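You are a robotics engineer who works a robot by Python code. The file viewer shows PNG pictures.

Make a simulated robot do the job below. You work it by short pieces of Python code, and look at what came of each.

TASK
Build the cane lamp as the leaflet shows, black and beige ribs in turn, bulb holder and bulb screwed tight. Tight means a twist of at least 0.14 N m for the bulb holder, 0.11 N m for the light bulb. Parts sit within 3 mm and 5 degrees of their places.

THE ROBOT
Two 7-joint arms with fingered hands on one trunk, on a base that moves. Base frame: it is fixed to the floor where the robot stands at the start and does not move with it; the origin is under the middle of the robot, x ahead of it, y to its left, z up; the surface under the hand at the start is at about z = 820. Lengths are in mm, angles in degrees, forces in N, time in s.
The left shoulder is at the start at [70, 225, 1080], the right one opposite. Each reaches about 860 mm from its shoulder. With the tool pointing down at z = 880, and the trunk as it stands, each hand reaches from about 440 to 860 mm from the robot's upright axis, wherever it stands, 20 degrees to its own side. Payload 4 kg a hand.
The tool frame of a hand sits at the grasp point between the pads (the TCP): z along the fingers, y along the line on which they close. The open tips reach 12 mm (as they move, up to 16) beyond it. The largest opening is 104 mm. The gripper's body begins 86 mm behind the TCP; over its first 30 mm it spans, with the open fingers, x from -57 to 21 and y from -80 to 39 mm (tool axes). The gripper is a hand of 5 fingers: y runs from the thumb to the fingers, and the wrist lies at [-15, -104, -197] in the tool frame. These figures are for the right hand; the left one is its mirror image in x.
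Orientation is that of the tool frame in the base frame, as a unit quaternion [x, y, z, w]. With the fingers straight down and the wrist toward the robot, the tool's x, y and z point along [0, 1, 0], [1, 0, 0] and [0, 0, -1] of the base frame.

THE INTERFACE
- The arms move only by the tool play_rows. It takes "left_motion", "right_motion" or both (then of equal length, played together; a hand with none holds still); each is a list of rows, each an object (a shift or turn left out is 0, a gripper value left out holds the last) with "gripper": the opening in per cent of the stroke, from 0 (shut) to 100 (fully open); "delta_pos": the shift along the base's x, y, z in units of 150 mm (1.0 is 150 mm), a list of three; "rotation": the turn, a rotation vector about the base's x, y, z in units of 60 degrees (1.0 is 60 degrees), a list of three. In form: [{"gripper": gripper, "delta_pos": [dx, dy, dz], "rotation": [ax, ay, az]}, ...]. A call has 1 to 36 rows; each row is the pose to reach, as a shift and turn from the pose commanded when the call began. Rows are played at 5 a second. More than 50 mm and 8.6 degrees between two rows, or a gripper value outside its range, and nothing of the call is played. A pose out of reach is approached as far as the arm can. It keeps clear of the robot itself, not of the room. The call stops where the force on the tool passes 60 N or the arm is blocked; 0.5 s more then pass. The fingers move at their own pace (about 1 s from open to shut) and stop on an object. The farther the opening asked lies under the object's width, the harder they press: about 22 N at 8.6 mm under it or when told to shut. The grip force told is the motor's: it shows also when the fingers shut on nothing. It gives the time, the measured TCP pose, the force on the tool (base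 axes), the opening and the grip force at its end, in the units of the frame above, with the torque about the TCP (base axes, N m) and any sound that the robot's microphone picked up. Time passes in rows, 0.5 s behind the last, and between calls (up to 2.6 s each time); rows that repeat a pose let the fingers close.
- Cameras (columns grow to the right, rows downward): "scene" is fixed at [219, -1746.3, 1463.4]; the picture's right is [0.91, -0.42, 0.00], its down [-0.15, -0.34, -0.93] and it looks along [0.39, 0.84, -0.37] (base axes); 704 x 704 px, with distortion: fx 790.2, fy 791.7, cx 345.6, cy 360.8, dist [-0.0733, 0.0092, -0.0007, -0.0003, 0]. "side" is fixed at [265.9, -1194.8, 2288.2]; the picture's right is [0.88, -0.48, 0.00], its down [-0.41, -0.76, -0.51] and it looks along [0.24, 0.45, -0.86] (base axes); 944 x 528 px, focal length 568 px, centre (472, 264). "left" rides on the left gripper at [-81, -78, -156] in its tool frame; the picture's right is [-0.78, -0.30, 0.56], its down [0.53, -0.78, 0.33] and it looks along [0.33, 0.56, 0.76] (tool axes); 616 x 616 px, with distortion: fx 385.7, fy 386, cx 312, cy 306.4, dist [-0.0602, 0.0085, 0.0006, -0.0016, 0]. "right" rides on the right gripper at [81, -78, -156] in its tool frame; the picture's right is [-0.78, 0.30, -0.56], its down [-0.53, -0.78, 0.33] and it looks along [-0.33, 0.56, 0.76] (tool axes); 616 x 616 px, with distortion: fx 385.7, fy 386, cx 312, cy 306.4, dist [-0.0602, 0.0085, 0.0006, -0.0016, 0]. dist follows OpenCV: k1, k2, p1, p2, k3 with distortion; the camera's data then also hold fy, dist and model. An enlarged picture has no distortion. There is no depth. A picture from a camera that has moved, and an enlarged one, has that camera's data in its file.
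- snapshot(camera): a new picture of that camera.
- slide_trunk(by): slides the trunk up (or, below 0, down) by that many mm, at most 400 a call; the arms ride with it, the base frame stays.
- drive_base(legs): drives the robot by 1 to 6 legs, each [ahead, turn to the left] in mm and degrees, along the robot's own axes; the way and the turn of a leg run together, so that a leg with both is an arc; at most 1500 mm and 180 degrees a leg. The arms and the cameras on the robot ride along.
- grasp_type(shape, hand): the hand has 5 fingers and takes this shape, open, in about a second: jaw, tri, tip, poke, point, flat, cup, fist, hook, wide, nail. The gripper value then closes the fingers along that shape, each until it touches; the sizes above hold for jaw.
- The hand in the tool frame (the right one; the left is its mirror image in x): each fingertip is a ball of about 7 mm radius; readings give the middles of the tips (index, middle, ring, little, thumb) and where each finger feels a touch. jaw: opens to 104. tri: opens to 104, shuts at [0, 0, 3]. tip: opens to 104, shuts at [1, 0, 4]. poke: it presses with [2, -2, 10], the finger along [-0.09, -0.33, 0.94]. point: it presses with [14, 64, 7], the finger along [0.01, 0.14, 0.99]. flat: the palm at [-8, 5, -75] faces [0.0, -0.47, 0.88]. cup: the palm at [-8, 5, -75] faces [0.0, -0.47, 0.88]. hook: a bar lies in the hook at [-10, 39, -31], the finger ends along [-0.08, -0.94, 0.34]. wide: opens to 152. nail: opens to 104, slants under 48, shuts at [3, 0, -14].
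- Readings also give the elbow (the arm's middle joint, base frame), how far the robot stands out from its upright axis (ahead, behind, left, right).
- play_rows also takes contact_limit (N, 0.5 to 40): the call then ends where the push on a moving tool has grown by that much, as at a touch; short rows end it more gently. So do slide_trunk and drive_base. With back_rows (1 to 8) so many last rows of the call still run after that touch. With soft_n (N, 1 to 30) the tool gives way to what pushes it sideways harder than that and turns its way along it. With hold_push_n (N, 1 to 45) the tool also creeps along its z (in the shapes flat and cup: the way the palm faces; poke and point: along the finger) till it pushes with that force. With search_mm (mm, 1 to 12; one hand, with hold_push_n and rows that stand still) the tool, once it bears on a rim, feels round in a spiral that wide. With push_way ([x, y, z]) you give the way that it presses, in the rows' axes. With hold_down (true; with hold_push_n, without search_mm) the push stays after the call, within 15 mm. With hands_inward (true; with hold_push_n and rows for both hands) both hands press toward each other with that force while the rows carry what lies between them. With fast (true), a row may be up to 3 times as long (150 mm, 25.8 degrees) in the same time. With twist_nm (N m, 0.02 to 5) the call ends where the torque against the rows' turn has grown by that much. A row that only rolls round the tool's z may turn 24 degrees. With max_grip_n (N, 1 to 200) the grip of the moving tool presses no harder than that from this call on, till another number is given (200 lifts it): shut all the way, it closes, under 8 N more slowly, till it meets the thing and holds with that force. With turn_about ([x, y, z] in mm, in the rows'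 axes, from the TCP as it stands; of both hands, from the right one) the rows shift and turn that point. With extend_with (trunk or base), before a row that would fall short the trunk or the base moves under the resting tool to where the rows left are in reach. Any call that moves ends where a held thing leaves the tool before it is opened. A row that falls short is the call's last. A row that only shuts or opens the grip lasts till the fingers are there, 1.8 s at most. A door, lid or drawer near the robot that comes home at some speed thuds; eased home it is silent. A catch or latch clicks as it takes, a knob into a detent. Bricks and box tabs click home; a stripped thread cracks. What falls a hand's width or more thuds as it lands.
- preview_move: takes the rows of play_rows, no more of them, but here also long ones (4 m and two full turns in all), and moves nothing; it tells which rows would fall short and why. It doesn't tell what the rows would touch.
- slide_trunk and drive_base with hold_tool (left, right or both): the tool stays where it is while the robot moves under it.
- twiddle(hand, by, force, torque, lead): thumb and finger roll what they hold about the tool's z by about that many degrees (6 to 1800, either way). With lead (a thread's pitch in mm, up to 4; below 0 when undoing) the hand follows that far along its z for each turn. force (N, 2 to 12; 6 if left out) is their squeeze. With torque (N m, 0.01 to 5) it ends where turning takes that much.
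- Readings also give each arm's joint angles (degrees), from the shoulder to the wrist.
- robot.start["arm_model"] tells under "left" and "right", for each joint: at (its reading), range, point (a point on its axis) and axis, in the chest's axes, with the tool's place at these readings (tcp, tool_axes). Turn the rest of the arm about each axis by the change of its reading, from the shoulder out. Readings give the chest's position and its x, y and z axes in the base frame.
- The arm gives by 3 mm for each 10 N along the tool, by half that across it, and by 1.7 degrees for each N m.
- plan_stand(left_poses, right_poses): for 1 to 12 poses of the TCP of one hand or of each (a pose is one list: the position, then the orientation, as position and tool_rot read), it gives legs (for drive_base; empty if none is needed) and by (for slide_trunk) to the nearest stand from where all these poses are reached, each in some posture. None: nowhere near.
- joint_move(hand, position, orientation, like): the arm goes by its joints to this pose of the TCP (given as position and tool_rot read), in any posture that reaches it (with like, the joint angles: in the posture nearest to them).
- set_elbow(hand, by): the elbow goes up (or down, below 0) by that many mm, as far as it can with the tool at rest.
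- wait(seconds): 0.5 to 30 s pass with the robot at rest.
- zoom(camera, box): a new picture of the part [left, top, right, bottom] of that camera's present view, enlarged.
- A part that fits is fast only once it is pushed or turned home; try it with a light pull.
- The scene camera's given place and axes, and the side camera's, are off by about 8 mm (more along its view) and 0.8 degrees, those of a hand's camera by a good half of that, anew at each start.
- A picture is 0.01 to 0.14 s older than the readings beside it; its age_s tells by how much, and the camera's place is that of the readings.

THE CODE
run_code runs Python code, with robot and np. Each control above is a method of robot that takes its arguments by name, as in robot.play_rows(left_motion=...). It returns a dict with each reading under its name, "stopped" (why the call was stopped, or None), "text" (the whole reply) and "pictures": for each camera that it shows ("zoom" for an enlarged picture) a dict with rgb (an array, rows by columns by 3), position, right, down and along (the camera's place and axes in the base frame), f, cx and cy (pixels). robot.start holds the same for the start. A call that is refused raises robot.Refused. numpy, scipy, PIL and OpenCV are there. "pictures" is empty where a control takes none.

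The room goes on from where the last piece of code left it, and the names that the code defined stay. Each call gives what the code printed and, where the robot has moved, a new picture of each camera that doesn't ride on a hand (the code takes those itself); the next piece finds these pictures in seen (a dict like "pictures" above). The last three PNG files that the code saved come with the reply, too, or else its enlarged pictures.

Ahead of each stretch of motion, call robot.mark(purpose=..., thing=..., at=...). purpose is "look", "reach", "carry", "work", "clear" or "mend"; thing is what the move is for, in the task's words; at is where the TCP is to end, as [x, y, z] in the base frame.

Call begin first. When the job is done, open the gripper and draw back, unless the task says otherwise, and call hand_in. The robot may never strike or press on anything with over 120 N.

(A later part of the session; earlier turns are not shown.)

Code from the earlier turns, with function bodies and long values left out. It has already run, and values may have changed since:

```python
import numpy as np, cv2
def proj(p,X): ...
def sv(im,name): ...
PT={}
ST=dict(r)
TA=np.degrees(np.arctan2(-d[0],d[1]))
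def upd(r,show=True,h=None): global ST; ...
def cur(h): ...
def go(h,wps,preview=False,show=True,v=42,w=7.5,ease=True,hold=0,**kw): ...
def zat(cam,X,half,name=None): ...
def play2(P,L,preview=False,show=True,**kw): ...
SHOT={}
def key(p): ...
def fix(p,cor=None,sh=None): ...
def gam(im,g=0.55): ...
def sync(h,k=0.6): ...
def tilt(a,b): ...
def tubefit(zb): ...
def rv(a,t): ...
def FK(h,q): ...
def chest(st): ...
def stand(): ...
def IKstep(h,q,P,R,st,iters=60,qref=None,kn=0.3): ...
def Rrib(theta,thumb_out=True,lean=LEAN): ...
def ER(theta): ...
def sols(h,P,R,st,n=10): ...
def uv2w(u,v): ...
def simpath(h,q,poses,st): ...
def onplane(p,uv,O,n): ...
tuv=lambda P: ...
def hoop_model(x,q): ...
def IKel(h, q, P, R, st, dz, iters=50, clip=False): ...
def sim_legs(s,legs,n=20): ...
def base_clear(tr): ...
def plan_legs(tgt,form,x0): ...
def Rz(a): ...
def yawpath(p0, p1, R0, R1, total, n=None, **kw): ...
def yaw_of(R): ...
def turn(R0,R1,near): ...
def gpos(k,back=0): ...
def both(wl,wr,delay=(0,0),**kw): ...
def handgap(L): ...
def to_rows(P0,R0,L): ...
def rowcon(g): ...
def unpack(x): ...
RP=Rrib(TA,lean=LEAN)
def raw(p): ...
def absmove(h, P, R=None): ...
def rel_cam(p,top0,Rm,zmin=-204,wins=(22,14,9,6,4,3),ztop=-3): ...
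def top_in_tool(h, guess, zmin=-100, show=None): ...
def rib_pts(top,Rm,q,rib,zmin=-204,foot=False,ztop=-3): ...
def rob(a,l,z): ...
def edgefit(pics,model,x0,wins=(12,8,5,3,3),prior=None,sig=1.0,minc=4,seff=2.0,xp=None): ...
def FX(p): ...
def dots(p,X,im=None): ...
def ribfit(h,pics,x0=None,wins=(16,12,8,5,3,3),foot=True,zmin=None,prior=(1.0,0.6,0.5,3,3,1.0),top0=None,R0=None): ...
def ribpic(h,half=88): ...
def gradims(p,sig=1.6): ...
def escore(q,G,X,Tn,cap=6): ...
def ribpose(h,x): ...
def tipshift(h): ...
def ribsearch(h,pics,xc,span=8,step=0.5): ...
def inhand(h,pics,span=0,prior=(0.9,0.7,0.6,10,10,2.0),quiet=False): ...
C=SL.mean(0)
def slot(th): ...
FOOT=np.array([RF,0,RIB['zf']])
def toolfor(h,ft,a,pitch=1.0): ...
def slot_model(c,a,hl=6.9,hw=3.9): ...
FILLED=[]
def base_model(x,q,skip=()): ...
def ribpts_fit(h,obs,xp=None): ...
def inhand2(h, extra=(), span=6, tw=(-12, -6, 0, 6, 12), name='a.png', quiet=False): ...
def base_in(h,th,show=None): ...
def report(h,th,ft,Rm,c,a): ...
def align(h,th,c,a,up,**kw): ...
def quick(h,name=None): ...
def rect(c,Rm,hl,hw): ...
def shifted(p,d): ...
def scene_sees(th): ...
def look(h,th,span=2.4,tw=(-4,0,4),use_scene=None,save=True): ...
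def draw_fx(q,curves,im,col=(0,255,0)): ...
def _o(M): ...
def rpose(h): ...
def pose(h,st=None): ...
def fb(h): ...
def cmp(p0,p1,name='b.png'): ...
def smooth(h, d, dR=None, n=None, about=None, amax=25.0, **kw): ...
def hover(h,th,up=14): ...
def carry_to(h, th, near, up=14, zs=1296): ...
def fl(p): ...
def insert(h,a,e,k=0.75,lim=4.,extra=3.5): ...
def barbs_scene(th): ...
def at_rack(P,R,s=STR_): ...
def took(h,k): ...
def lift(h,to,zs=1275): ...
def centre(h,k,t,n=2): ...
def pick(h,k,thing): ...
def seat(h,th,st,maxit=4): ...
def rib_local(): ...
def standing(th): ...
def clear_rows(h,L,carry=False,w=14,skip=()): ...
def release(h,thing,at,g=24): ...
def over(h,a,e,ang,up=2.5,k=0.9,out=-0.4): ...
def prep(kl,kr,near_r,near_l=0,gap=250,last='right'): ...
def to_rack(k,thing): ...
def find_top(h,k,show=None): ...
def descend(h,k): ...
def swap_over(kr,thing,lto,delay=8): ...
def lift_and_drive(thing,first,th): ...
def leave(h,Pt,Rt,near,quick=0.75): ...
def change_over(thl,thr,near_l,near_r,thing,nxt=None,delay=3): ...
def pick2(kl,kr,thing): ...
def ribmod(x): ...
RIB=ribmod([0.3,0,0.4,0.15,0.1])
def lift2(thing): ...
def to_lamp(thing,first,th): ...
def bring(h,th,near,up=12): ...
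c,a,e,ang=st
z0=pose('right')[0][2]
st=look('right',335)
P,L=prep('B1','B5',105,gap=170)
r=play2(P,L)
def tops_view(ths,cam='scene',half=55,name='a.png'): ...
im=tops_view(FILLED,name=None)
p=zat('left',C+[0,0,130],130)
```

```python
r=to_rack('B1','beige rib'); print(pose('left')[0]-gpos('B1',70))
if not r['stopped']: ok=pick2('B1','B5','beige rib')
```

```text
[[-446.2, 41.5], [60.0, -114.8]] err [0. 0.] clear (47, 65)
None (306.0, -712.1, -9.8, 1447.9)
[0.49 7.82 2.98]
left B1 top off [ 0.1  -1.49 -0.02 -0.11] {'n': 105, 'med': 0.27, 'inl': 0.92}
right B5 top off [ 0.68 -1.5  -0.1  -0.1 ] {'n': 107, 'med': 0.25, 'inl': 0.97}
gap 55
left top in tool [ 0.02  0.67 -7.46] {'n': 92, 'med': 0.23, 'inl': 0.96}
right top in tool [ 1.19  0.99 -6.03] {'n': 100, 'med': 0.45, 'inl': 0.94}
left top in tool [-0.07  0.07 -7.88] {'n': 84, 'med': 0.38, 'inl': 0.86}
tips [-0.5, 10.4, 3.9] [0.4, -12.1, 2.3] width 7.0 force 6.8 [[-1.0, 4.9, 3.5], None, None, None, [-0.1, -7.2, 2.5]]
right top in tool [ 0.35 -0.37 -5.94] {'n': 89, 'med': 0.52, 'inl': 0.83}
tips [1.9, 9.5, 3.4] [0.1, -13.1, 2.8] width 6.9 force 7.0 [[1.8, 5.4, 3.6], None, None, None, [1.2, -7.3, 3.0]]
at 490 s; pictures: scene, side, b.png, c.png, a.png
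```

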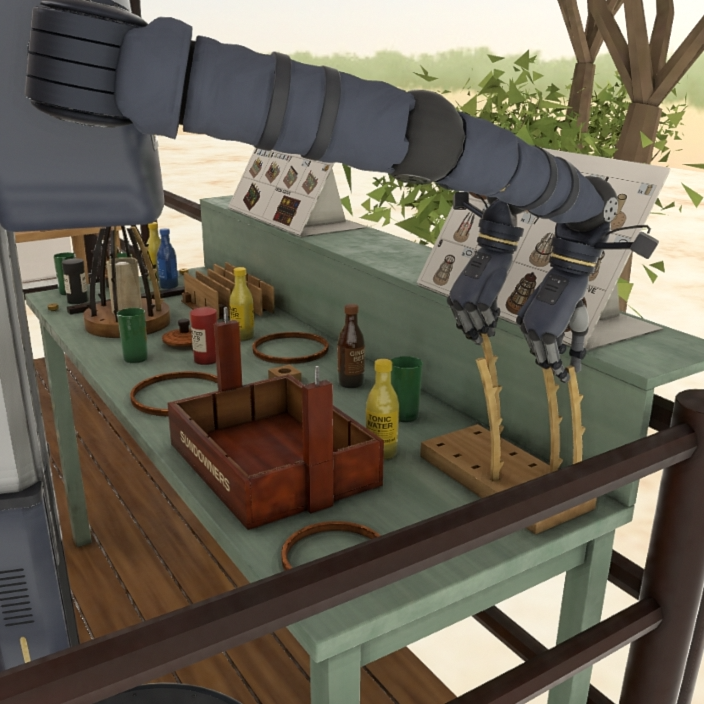

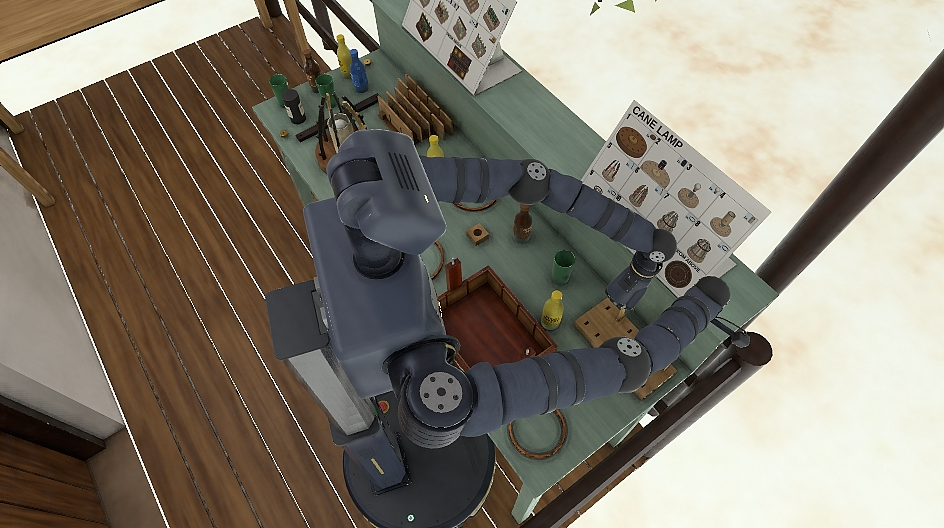

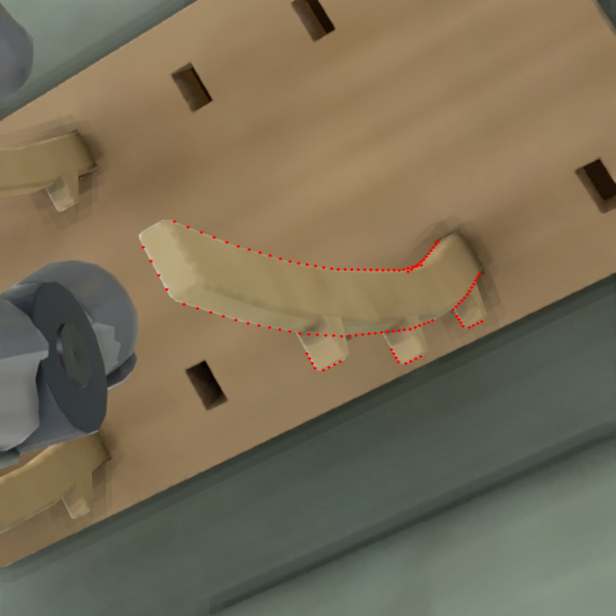

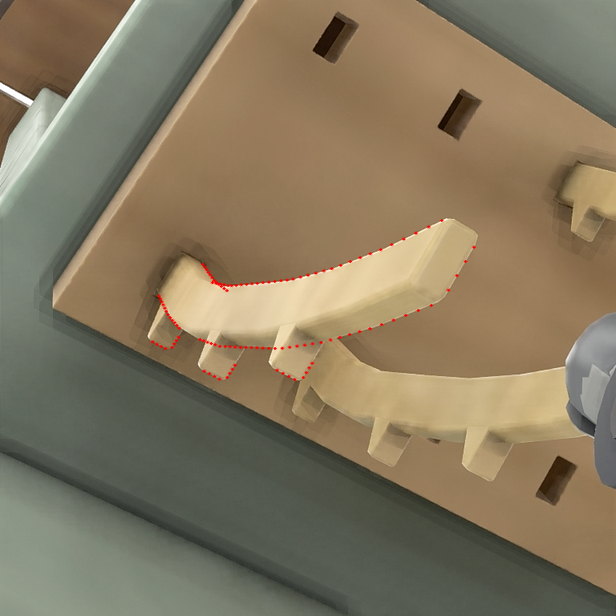

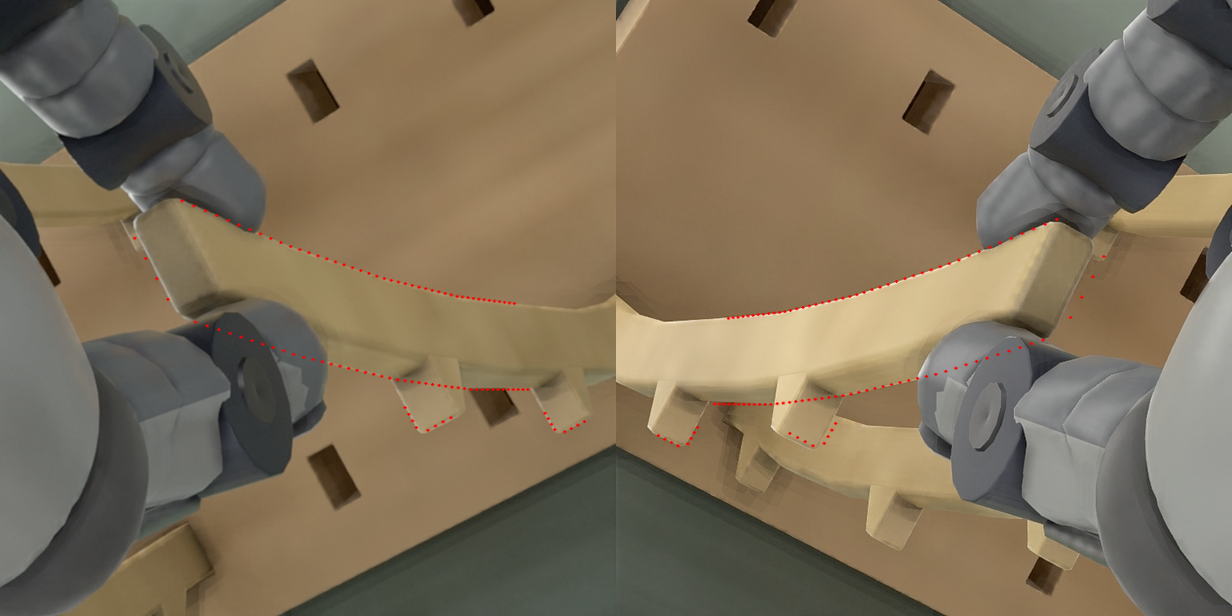

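```python
st=None
ok=lift2('beige rib')
if ok and to_lamp('beige rib','left',35): st=bring('left',35,-46)
```

```text
14 rows; every row is in reach
left fingertips at the last pose, as now bent (base frame): [[816.0, -649.0, 1289.0], [807.0, -660.0, 1347.0], [810.0, -675.0, 1356.0], [810.0, -687.0, 1362.0], [836.0, -648.0, 1298.0]]
right fingertips at the last pose, as now bent (base frame): [[736.0, -1064.0, 1292.0], [724.0, -1054.0, 1350.0], [723.0, -1038.0, 1359.0], [720.0, -1028.0, 1365.0], [756.0, -1059.0, 1301.0]]
stopped in row 5 (left hand): the held thing left the tool; the commanded pose is now the measured one
left t=491.7 change [-0.79  1.46  0.32  1.24 -2.86 -4.08] {'n': 49, 'med': 0.61, 'inl': 0.9} 261 foot [ 953.49 -791.26  881.32] tips [-2.4, 5.6, 4.2] [0.0, -7.0, 3.0]
right t=491.7 change [ 1.57 -1.21  0.16  0.5  -1.94  4.94] {'n': 118, 'med': 0.48, 'inl': 0.91} 613 foot [ 971.56 -962.08  878.78] tips [1.9, 9.5, 3.4] [0.1, -13.1, 2.8]
at 492 s; pictures: scene, side, a.png, b.png
```

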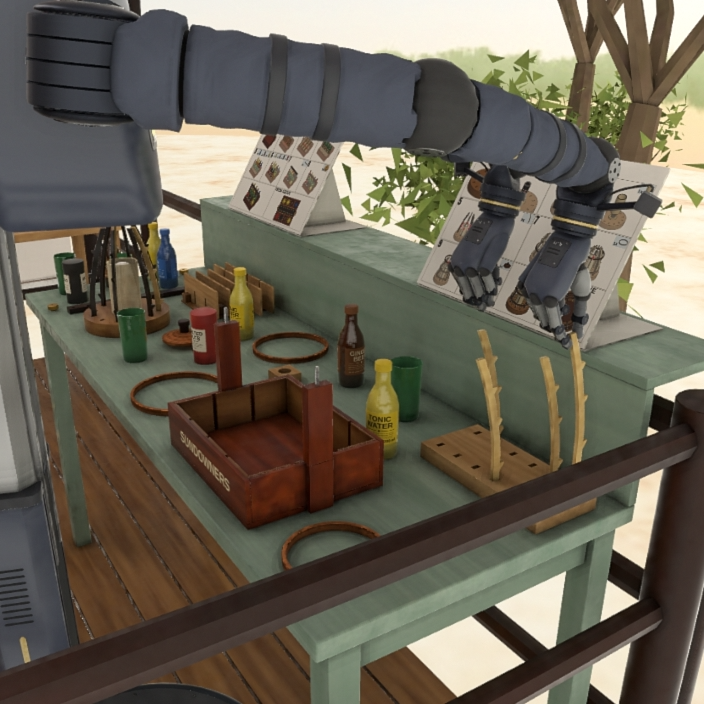

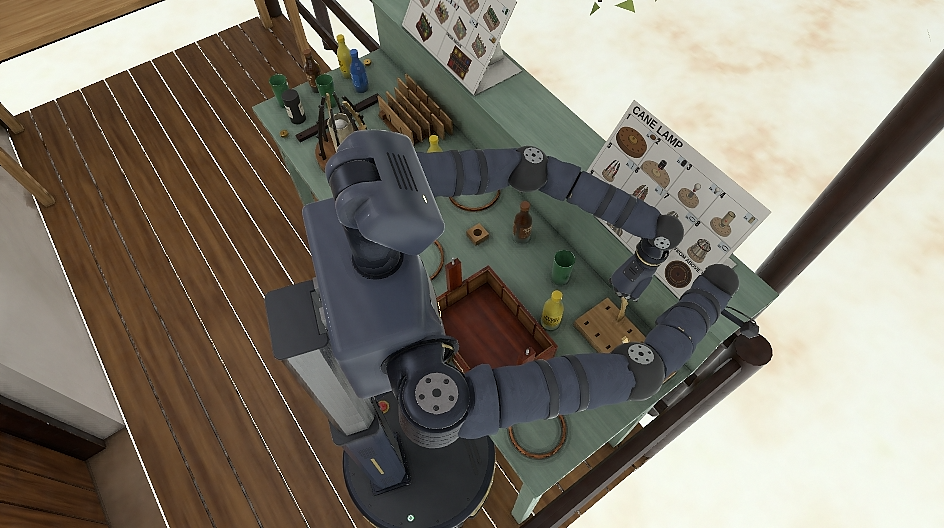

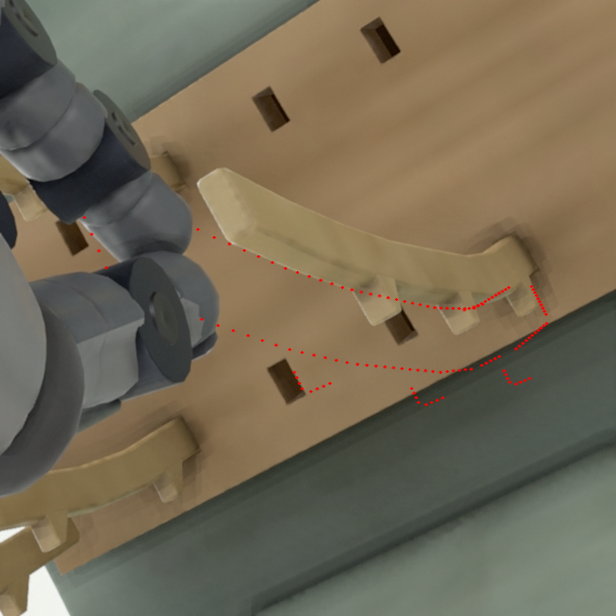

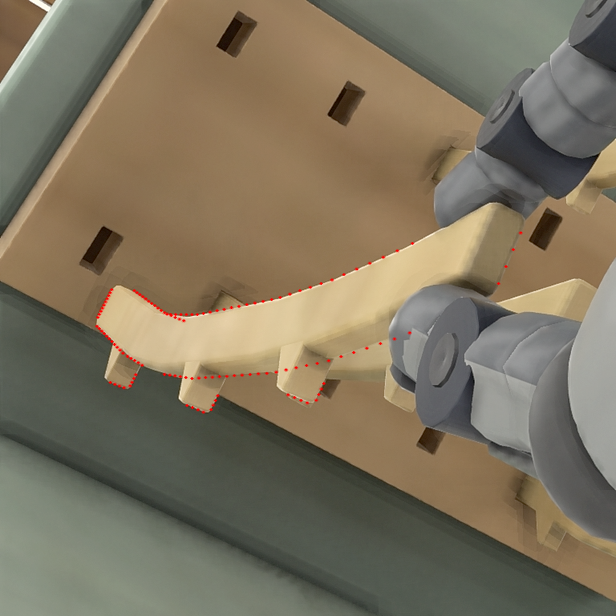

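```python
print(ST['text'][:900])
k='B1'; pics=[zat('left',PT[k]+[22,0,-55],78),zat('scene',PT[k]+[15,0,-40],60)]
for p in pics: SHOT.pop(key(p),None)
md=lambda x,q:rib_pts(PT[k]+x[:3],Rz(TA)@tilt(x[3],x[4]),q,RIB,zmin=-204 if q['cam']=='left' else -45)
x,inf=edgefit(pics,md,np.zeros(5),wins=(14,10,7,5,3,3),prior=np.array([3,3,4,1,1.])); print(x,inf)
sv(np.hstack([cv2.resize(dots(p,md(x,fix(p))[0],gam(p['rgb'],0.8)),(700,700)) for p in pics]),'a.png')
```

```text
time: 491.7
left_position: [898.6, -799.6, 1099.1]
left_tool_rot: [0.737, -0.646, 0.129, -0.147]
left_wrist_force: [0.4, -1.0, -0.4]
left_moment: [0.01, 0.03, 0.03]
left_grip_width: 0.0
left_grasp_force: 4.1
left_shape: tip
left_fingertips: [[-2.4, 5.6, 4.2], [9.0, -4.1, -46.9], [24.8, -6.7, -56.1], [36.0, -8.1, -61.8], [0.0, -7.0, 3.0]]
left_joint angles: [78.7, 0.7, -94.0, 44.7, 97.5, -85.9, -119.2]
left_elbow: [731.3, -572.3, 1381.4]
right_position: [920.4, -974.4, 1097.6]
right_tool_rot: [0.736, -0.647, 0.13, -0.147]
right_wrist_force: [0.3, -0.7, 0.9]
right_moment: [-0.01, 0.02, 0.01]
right_grip_width: 6.9
right_grasp_force: 7.5
right_shape: tip
right_fingertips: [[1.9, 9.5, 3.4], [-7.7, -1.5, -58.9], [-25.2, -5.1, -64.2], [-36.6, -6.6, -70.1], [0.1, -13.1, 2.8]]
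right_touch: [[2.6, 5.5, 4.0], -, -, -, [1.5, -7.7, 3.7]]
right_joint angles: [83.2, 9.6, -105.7, 39.6, -78.2, 88.1, 11.9
[-1.93 -1.97 -0.91 -0.07 -1.74] {'n': 154, 'med': 0.99, 'inl': 0.76}
at 492 s; pictures: a.png
```

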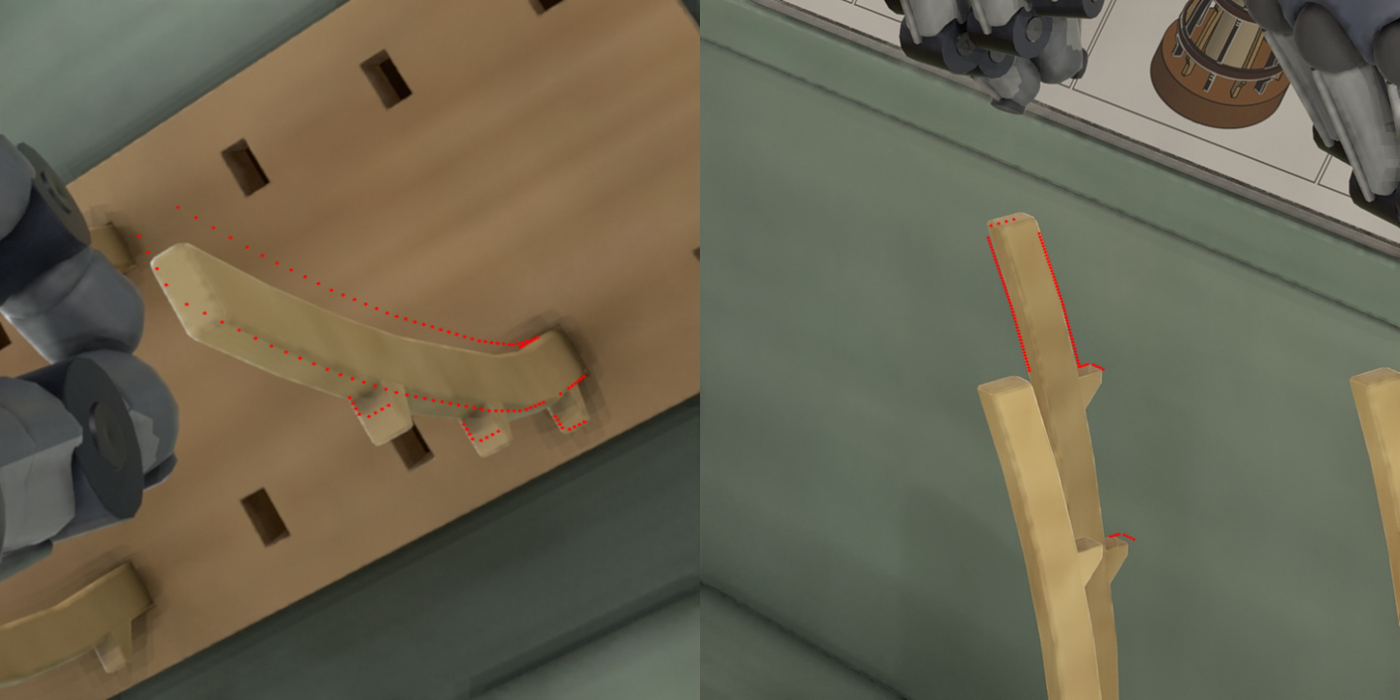

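```python
def rackfit(h,k,pics,show='a.png'):
    ft0=PT[k]+Rz(TA)@FOOT+[0,0,10]
    def ps(x):
        Rm=Rz(TA)@tilt(x[3],x[4]); return ft0+x[:3]-Rm@(FOOT+[0,0,10]),Rm
    md=lambda x,q:rib_pts(*ps(x),q,RIB,zmin=-204 if q['cam']!='scene' else -45)
    Q=[FX(p) for p in pics]; G=[gradims(p,1.5) for p in pics]; res=[]
    for a_ in (-2,0,2):
        for b_ in (-2,0,2):
            x,inf=edgefit(pics,md,np.array([0,0,0,a_,b_]),wins=(14,10,7,5,3,3),prior=np.array([1.5,1.5,3,3,3.]),xp=np.zeros(5))
            res.append((sum(escore(q,g,*md(x,q)) for q,g in zip(Q,G)),x,inf))
    sc,x,inf=max(res,key=lambda r:r[0]); print(x,inf,round(sc),'top off',ps(x)[0]-PT[k])
    sv(np.hstack([cv2.resize(dots(p,md(x,fix(p))[0],gam(p['rgb'],0.8)),(700,700)) for p in pics]),show); return ps(x)
tp,Rm=rackfit('left','B1',pics)
```

```text
[ 3.08  1.64 -2.73 -1.06  0.26] {'n': 155, 'med': 0.24, 'inl': 0.92} 802 top off [ 3.56  5.74 -2.55]
at 492 s; pictures: a.png
```

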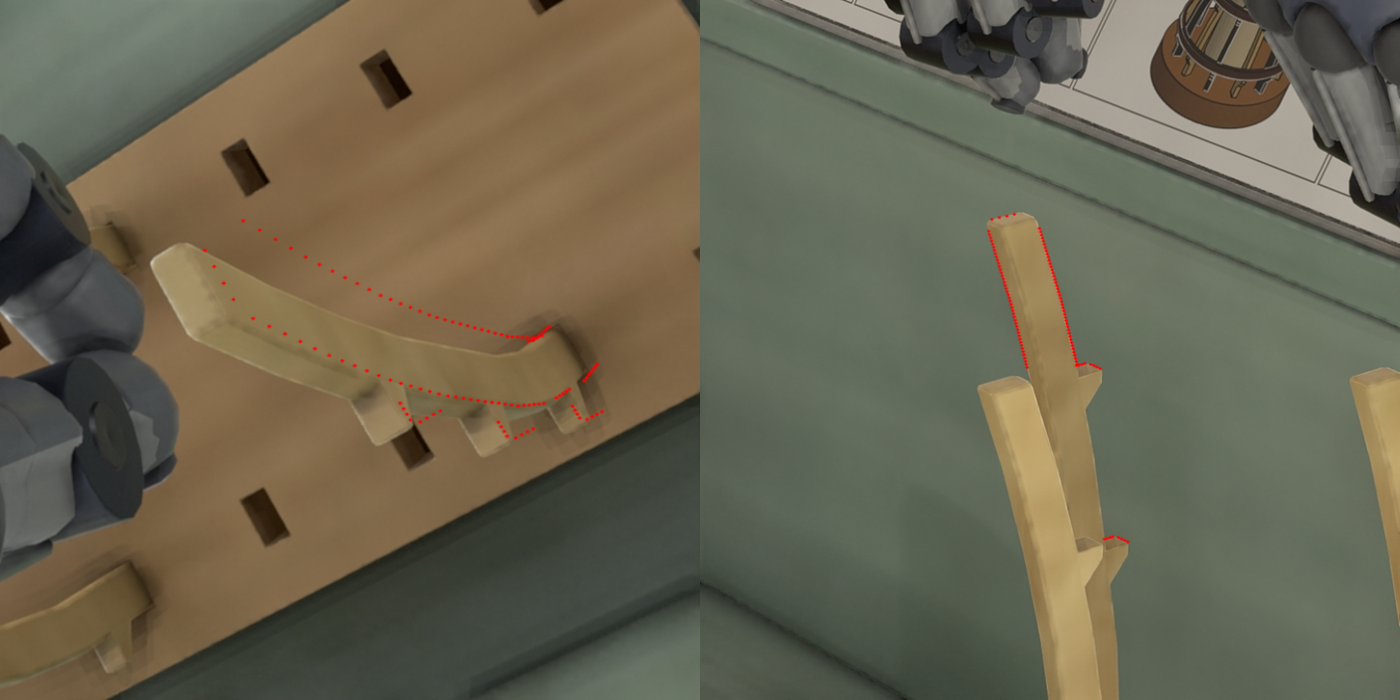

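```python
def freefit(p,k,zmin=-204,span=12):
    q=FX(p); g=gradims(p,2.0); md=lambda x,q:rib_pts(PT[k]+[x[0],x[1],0],Rz(TA)@tilt(x[2],x[3]),q,RIB,zmin=zmin); res=[]
    for dx in np.arange(-span,span+.1,1.5):
        for dy in np.arange(-span,span+.1,1.5):
            for t1 in (-2,0,2):
                for t2 in (-2,0,2):
                    x=np.array([dx,dy,t1,t2]); res.append((escore(q,g,*md(x,q)),x))
    res.sort(key=lambda r:-r[0]); out=[]
    for s_,x0 in res[:4]:
        x,inf=edgefit([p],md,x0,wins=(10,7,5,3,3),prior=np.array([6,6,2,2.])); out.append((escore(q,g,*md(x,q)),x,inf))
    sc,x,inf=max(out,key=lambda r:r[0]); top=PT[k]+[x[0],x[1],0]; print(p['cam'],k,x,inf,'foot off',top+Rz(TA)@tilt(x[2],x[3])@FOOT-PT[k]-Rz(TA)@FOOT,'age',p.get('age_s'))
    return x,dots(p,md(x,q)[0],gam(p['rgb'],0.8))
ims=[]
for cam,k in (('left','B1'),('right','B4'),('right','F3')):
    p=zat(cam,PT[k]+[22,0,-55],85); SHOT.pop(key(p),None); x,im=freefit(p,k); ims.append(im)
sv(np.hstack(ims),'a.png'); print(pose('left')[0],pose('right')[0],ST['time'])
```

```text
left B1 [ 4.25 -1.64 -0.21  0.04] {'n': 101, 'med': 0.47, 'inl': 0.91} foot off [ 4.18 -2.47 -0.04] age 0.101
right B4 [ 2.36 -2.    0.2   0.23] {'n': 56, 'med': 0.59, 'inl': 0.8} foot off [ 1.36 -1.32 -0.18] age 0.087
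right F3 [  8.94 -11.65   3.21   1.22] {'n': 61, 'med': 0.91, 'inl': 0.69} foot off [ 2.54  0.35 -0.59] age 0.087
[ 900.01 -800.17 1097.55] [ 918.6  -973.37 1097.6 ] 491.7
at 492 s; pictures: a.png
```

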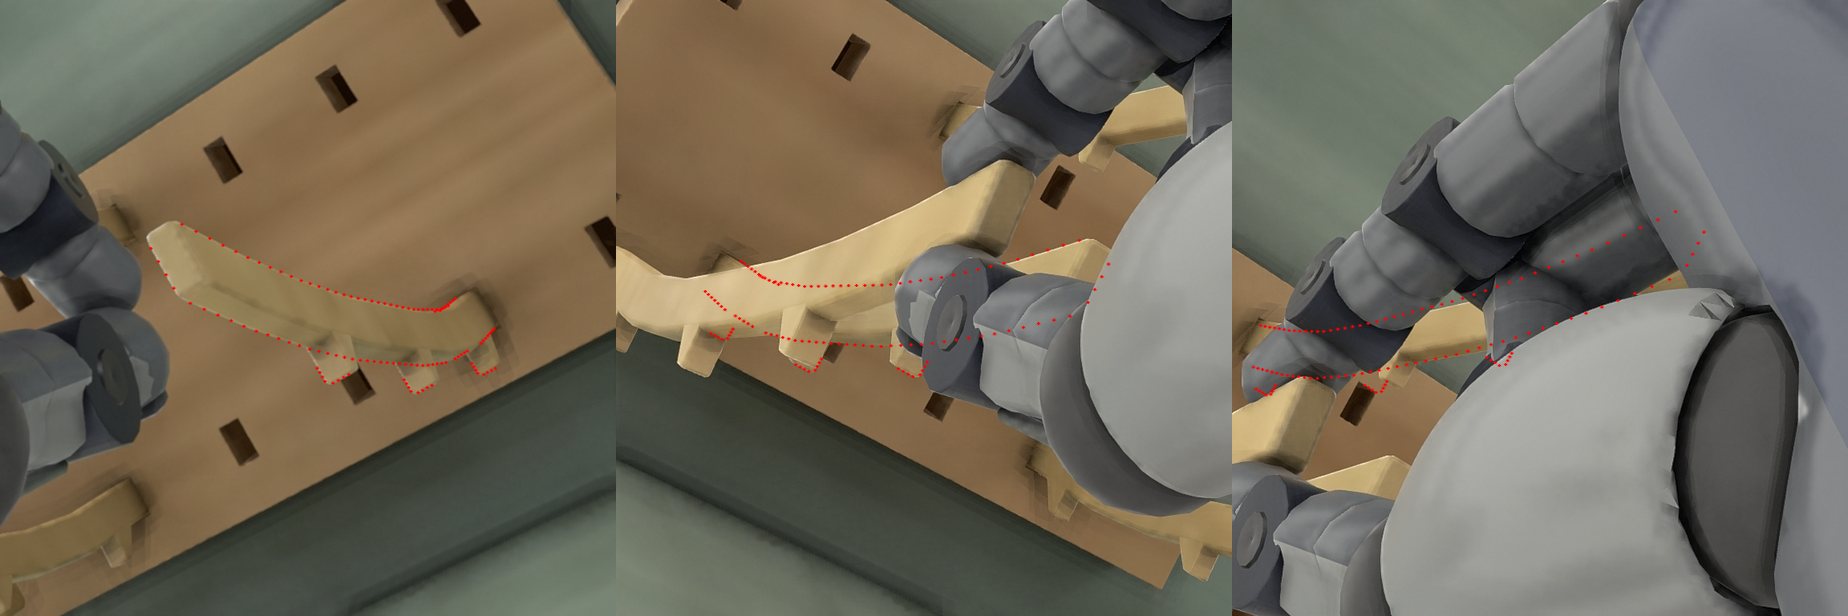

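```python
robot.mark(purpose='mend',thing='beige rib',at=fl(gpos('B1')))
P0,R0=cur('right'); wr=[dict(p=[P0[0],P0[1],1290],blend=35),dict(p=rob(490,-270,1296))]
G=gpos('B1',42)+[2,-1,0]; wl=[dict(absmove('left',G,RP),g=24,v=10)]
P,L=both(wl,wr); r=play2(P,L,preview=True)
if 'every row' in r['text']:
    r=play2(P,L,show=False); print(r['stopped'],r['left_grip_width']); inhand2('right',name='c.png')
    t=descend('left','B1'); t=centre('left','B1',t)
```

```text
11 rows; every row is in reach
left fingertips at the last pose, as now bent (base frame): [[875.0, -800.0, 1080.0], [866.0, -812.0, 1131.0], [867.0, -828.0, 1141.0], [867.0, -839.0, 1147.0], [886.0, -800.0, 1086.0]]
right fingertips at the last pose, as now bent (base frame): [[736.0, -1064.0, 1290.0], [720.0, -1056.0, 1353.0], [719.0, -1039.0, 1359.0], [716.0, -1027.0, 1364.0], [755.0, -1059.0, 1300.0]]
None 24.0
right t=494.4 change [ 1.47 -1.66  0.2  -0.68 -0.97  2.87] {'n': 119, 'med': 0.5, 'inl': 0.93} 650 foot [  791.42 -1057.49  1077.08] tips [1.9, 9.5, 3.4] [1.2, -13.2, 3.2]
left B1 top off [ 0.64  0.77 -0.3   0.02] {'n': 99, 'med': 0.24, 'inl': 0.95}
left top in tool [ 0.02  0.35 -6.97] {'n': 94, 'med': 0.69, 'inl': 0.89}
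at 496 s; pictures: scene, side, c.png, b.png, a.png
```

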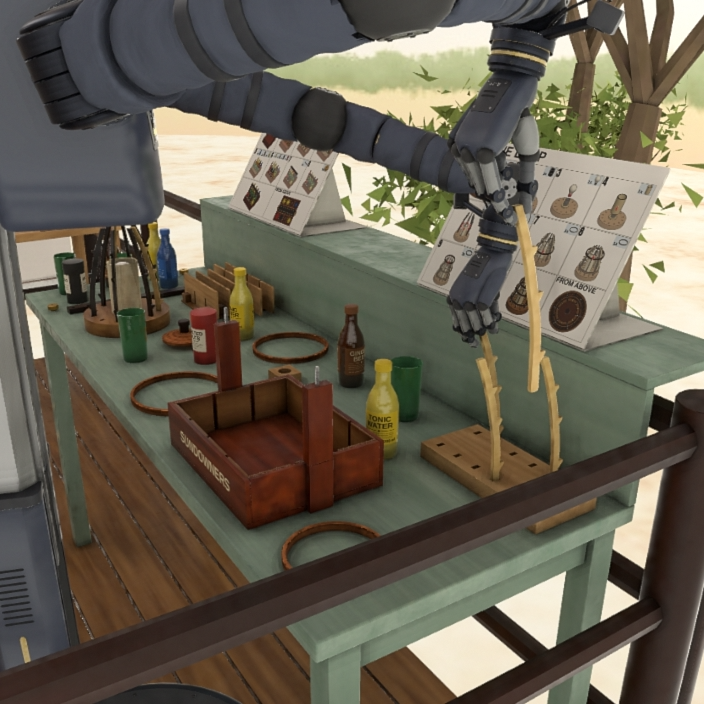

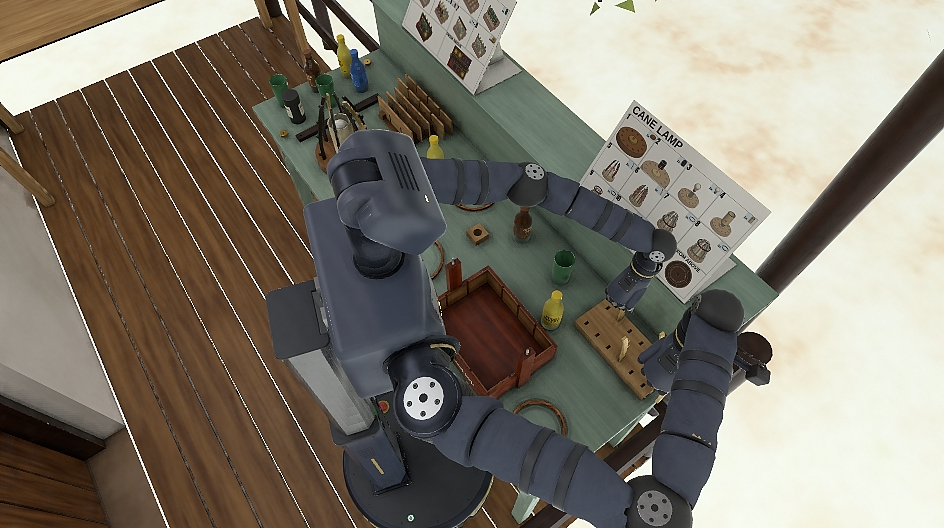

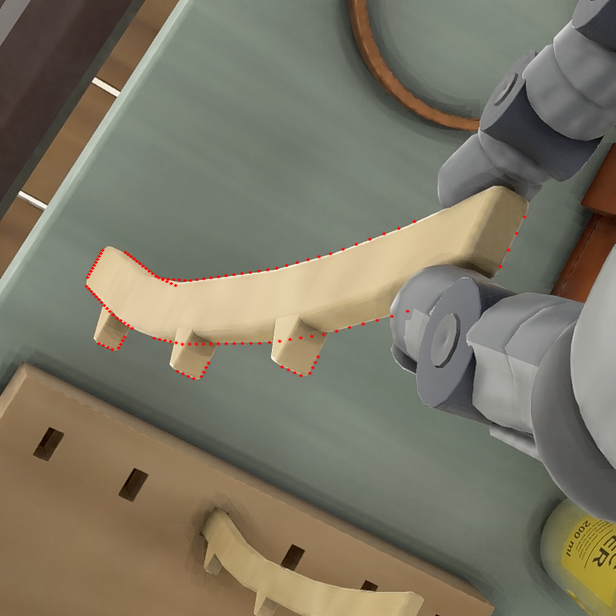

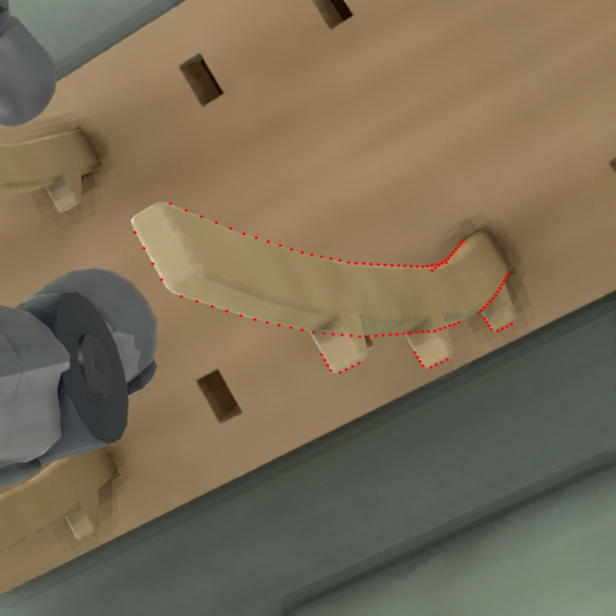

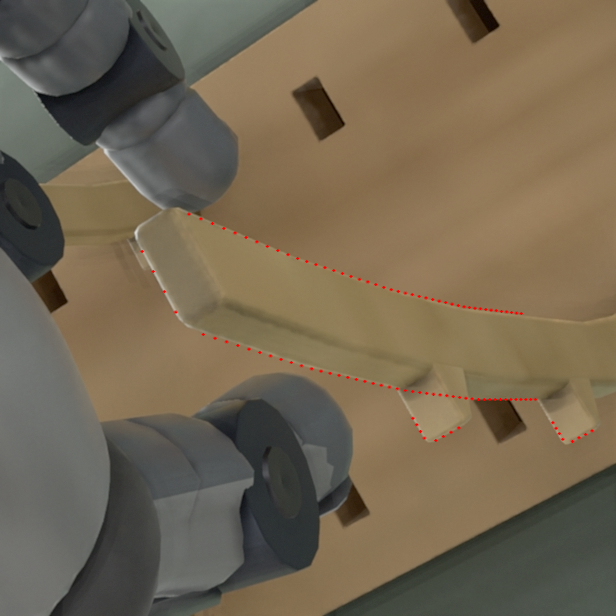

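```python
r=robot.play_rows(left_motion=[{'gripper':0}]*3,max_grip_n=8); upd(r,False); took('left','B1')
def lift(h,to,zs=1275):
    P0,R0=cur(h); return [dict(p=P0+[0,0,24],v=4.5,blend=0),dict(p=P0+[0,0,45],v=18,blend=0),dict(p=[P0[0],P0[1],zs],blend=35),dict(p=to)]
wl=lift('left',rob(500,150,1293),zs=1290)
robot.mark(purpose='carry',thing='beige rib',at=fl(wl[-1]['p']))
r=go('left',wl); top,Rm,ft,p=inhand2('left',name='a.png')
```

```text
left top in tool [ 1.16 -0.44 -7.77] {'n': 83, 'med': 0.54, 'inl': 0.78}
tips [-1.1, 8.6, 3.8] [-0.2, -12.1, 2.7] width 7.3 force 8.3 [[-0.9, 3.8, 4.9], None, None, None, [-0.3, -7.2, 3.0]]
time: 501.7 | left_position: [820.0, -647.8, 1295.6] | left_tool_rot: [0.734, -0.65, 0.13, -0.147] | left_wrist_force: [0.4, -0.8, 0.0] | left_moment: [0.01, -0.02, 0.0] | left_grip_width: 7.2 | left_grasp_force: 7.9 | left_touch: [[-0.2, 4.7, 3.6], -, -, -, [0.0, -8.2, 2.8]] | left_joint angles: [95.7, 35.3, -85.6, 94.8, 109.4, -100.3, -100.8] | left joints allow a turn about the tool's z of: [90.0, -240.0] | robot x, y, heading: [305.9, -712.1, -9.8]
left t=501.7 change [ 1.29  1.23  0.45  0.43 -0.48 -3.47] {'n': 114, 'med': 0.27, 'inl': 0.96} 643 foot [ 869.27 -643.44 1076.25] tips [-1.1, 8.6, 3.8] [-0.2, -12.1, 2.7]
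at 502 s; pictures: scene, side, a.png
```

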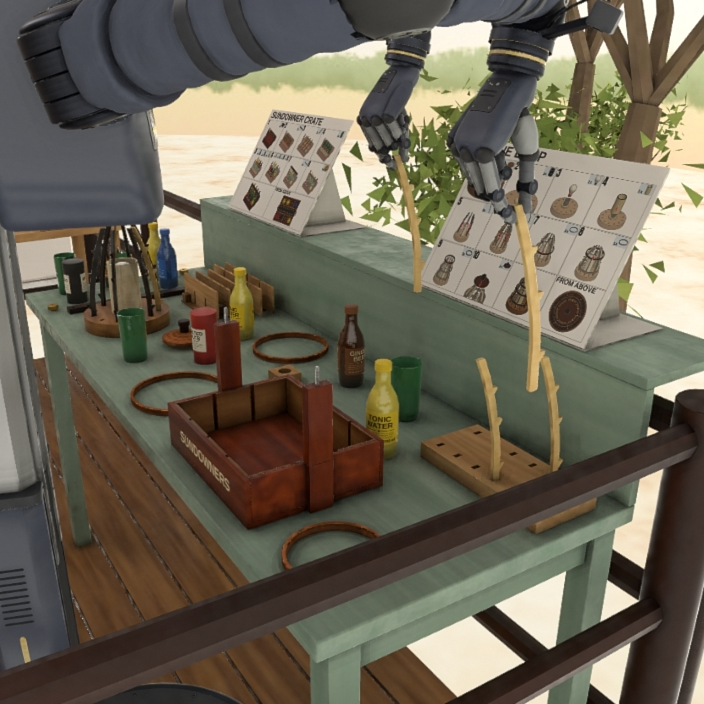

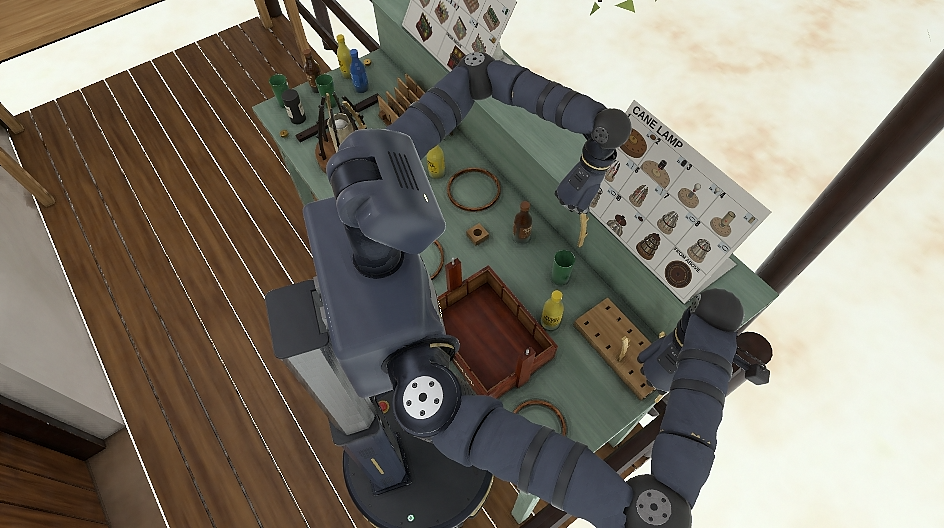

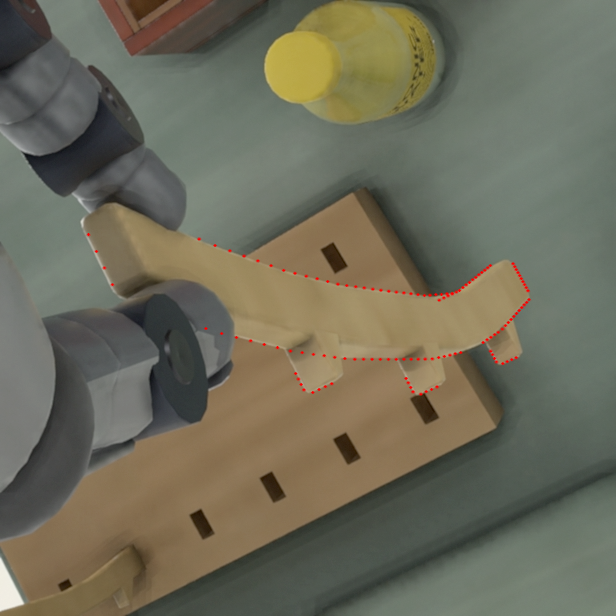

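```python
st=None
if to_lamp('beige rib','left',35): st=bring('left',35,-46)
```

```text
[[-60.0, 115.6], [452.1, -42.3]] err [0. 0.] clear (46, 67)
None (316.6, -302.1, 63.6, 1447.2)
left t=509.8 change [ 1.53  1.07  0.62  0.18 -0.6  -2.7 ] {'n': 115, 'med': 0.49, 'inl': 0.95} 651 foot [ 412.34  254.14 1077.07] tips [-1.1, 8.6, 3.8] [-0.2, -12.1, 2.7]
right t=509.8 change [ 1.91 -2.22  0.13 -0.53 -1.22  1.14] {'n': 115, 'med': 0.48, 'inl': 0.95} 647 foot [ 787.76   65.61 1076.56] tips [1.9, 9.5, 3.4] [1.0, -12.9, 3.7]
(np.float64(13.9), np.float64(17.2))
13 rows; every row is in reach
left fingertips at the last pose, as now bent (base frame): [[533.0, 171.0, 1081.0], [530.0, 156.0, 1144.0], [539.0, 143.0, 1151.0], [545.0, 133.0, 1156.0], [550.0, 183.0, 1090.0]]
None
left t=512.8 change [ 1.55  1.09  0.59  0.41 -0.72 -2.95] {'n': 116, 'med': 0.49, 'inl': 0.96} 629 foot [573.95 202.46 866.61] tips [-1.1, 8.6, 3.8] [-0.2, -12.1, 2.7]
base off [ 0.12 -0.21  0.04 -0.61] {'n': 88, 'med': 0.27, 'inl': 0.98}
left t=512.8 change [ 1.61  0.96  0.17  0.5  -0.75 -3.2 ] {'n': 237, 'med': 0.49, 'inl': 0.86} 803 tips [-1.1, 8.6, 3.8] [-0.2, -12.1, 2.7]
foot vs slot (out,side,up) [ 0.56  3.37 12.85] angles [ 0.43 -0.18 -0.36]
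at 513 s; pictures: scene, side, b.png, c.png, a.png
```

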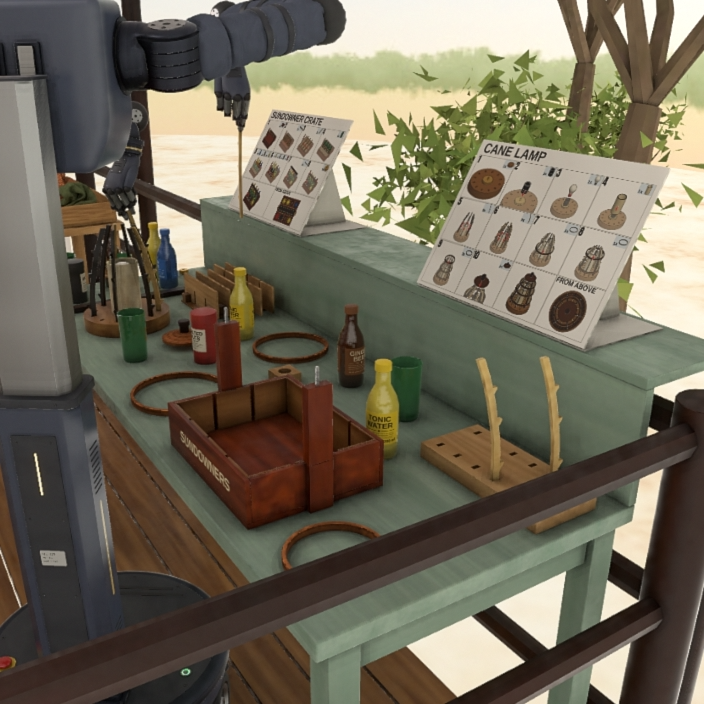

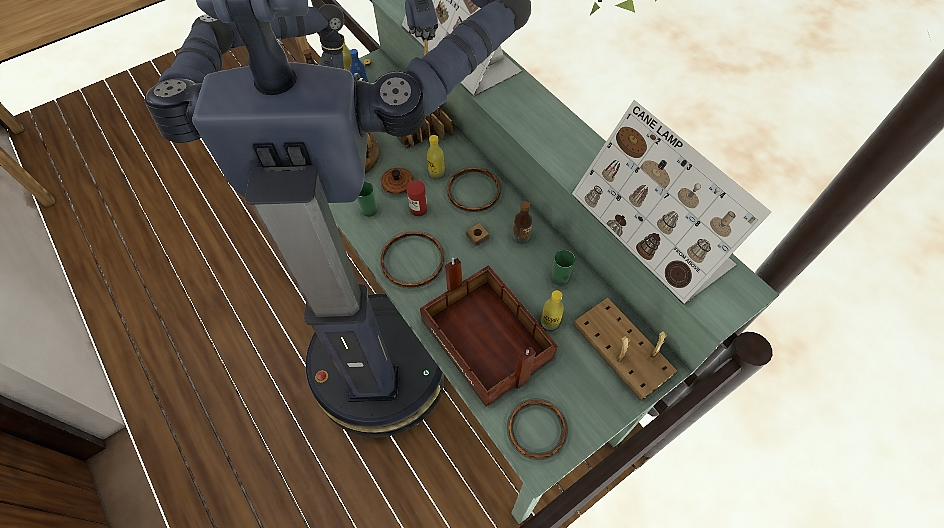

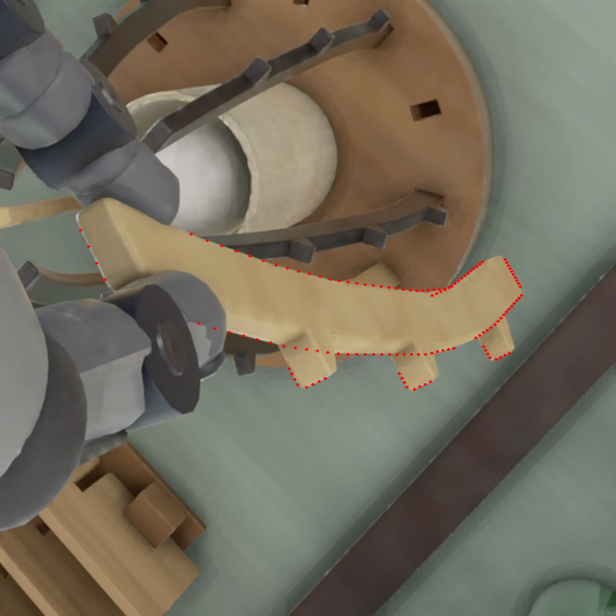

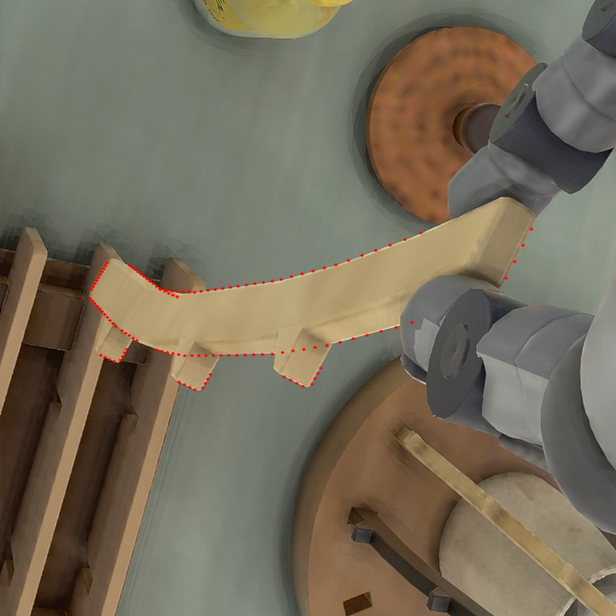

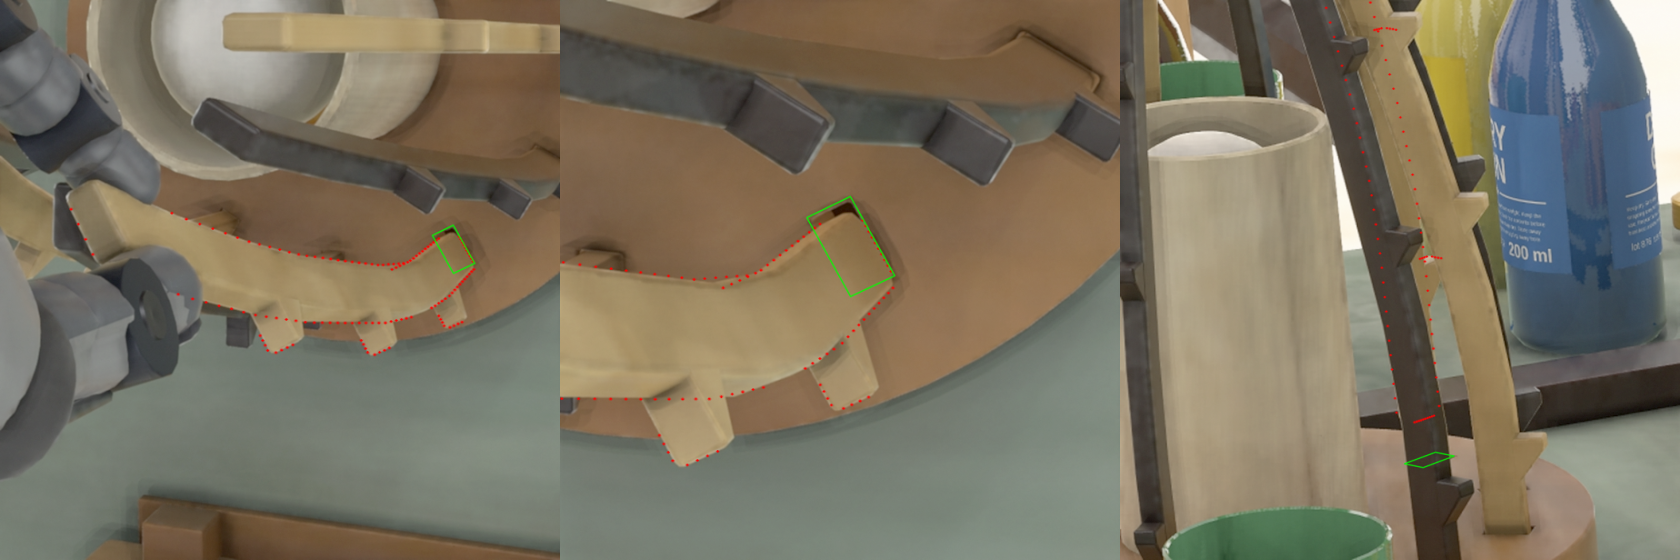

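```python
def scene_sees(th): return th in (215,)
st=look('left',35,save=False)
st=seat('left',35,st,maxit=5)
```

```text
base off [ 0.13 -0.2   0.05 -0.56] {'n': 89, 'med': 0.26, 'inl': 0.98}
left t=512.8 change [ 1.62  0.98  0.17  0.49 -0.75 -3.21] {'n': 199, 'med': 0.47, 'inl': 0.88} 697 tips [-1.1, 8.6, 3.8] [-0.2, -12.1, 2.7]
foot vs slot (out,side,up) [ 0.55  3.35 12.8 ] angles [ 0.43 -0.18 -0.38]
base off [ 1.84  0.86 -0.05 -0.35] {'n': 88, 'med': 0.26, 'inl': 0.94}
left t=515.1 change [ 1.28  1.33  0.47 -0.15 -2.85 -1.74] {'n': 200, 'med': 0.49, 'inl': 0.93} 723 tips [-1.1, 8.6, 3.8] [-2.3, -12.6, 2.1]
foot vs slot (out,side,up) [ 6.26 -2.28  5.33] angles [-0.15 -2.38  1.13]
base off [ 0.61 -2.11 -0.04  1.12] {'n': 91, 'med': 0.27, 'inl': 0.97}
left t=516.6 change [ 1.43  1.3   0.17 -0.15 -2.59 -2.24] {'n': 201, 'med': 0.48, 'inl': 0.87} 698 tips [-1.1, 8.6, 3.8] [0.4, -12.0, 2.0]
foot vs slot (out,side,up) [-0.85 -0.83  1.37] angles [-0.21 -2.04  0.56]
base off [-0.39 -1.42  0.05  0.87] {'n': 86, 'med': 0.26, 'inl': 0.98}
left t=518.1 change [ 1.25  1.36  0.38 -0.73 -2.7  -0.76] {'n': 201, 'med': 0.48, 'inl': 0.89} 718 tips [-1.1, 8.6, 3.8] [-0.4, -12.7, 2.7]
foot vs slot (out,side,up) [ 0.36 -0.93 -4.69] angles [-0.83 -2.16  2.07]
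STOPPED stopped in row 7 (left hand): the force on the tool changed by as much as was asked; the commanded pose now lies on the row's line, as far along as the tool got
down 14.8 of 14.8 [3.3, 1.9, -0.1]
base off [-1.59 -0.33  0.03  0.06] {'n': 85, 'med': 0.26, 'inl': 0.95}
left t=520.1 change [ 3.62  1.21  0.59 -0.4  -1.65 -1.99] {'n': 196, 'med': 0.54, 'inl': 0.86} 656 tips [-0.8, 7.4, 3.5] [0.0, -15.7, 3.2]
foot vs slot (out,side,up) [  0.69  -1.4  -19.25] angles [-0.37 -1.2   0.79]
at 520 s; pictures: scene, side, a.png
```

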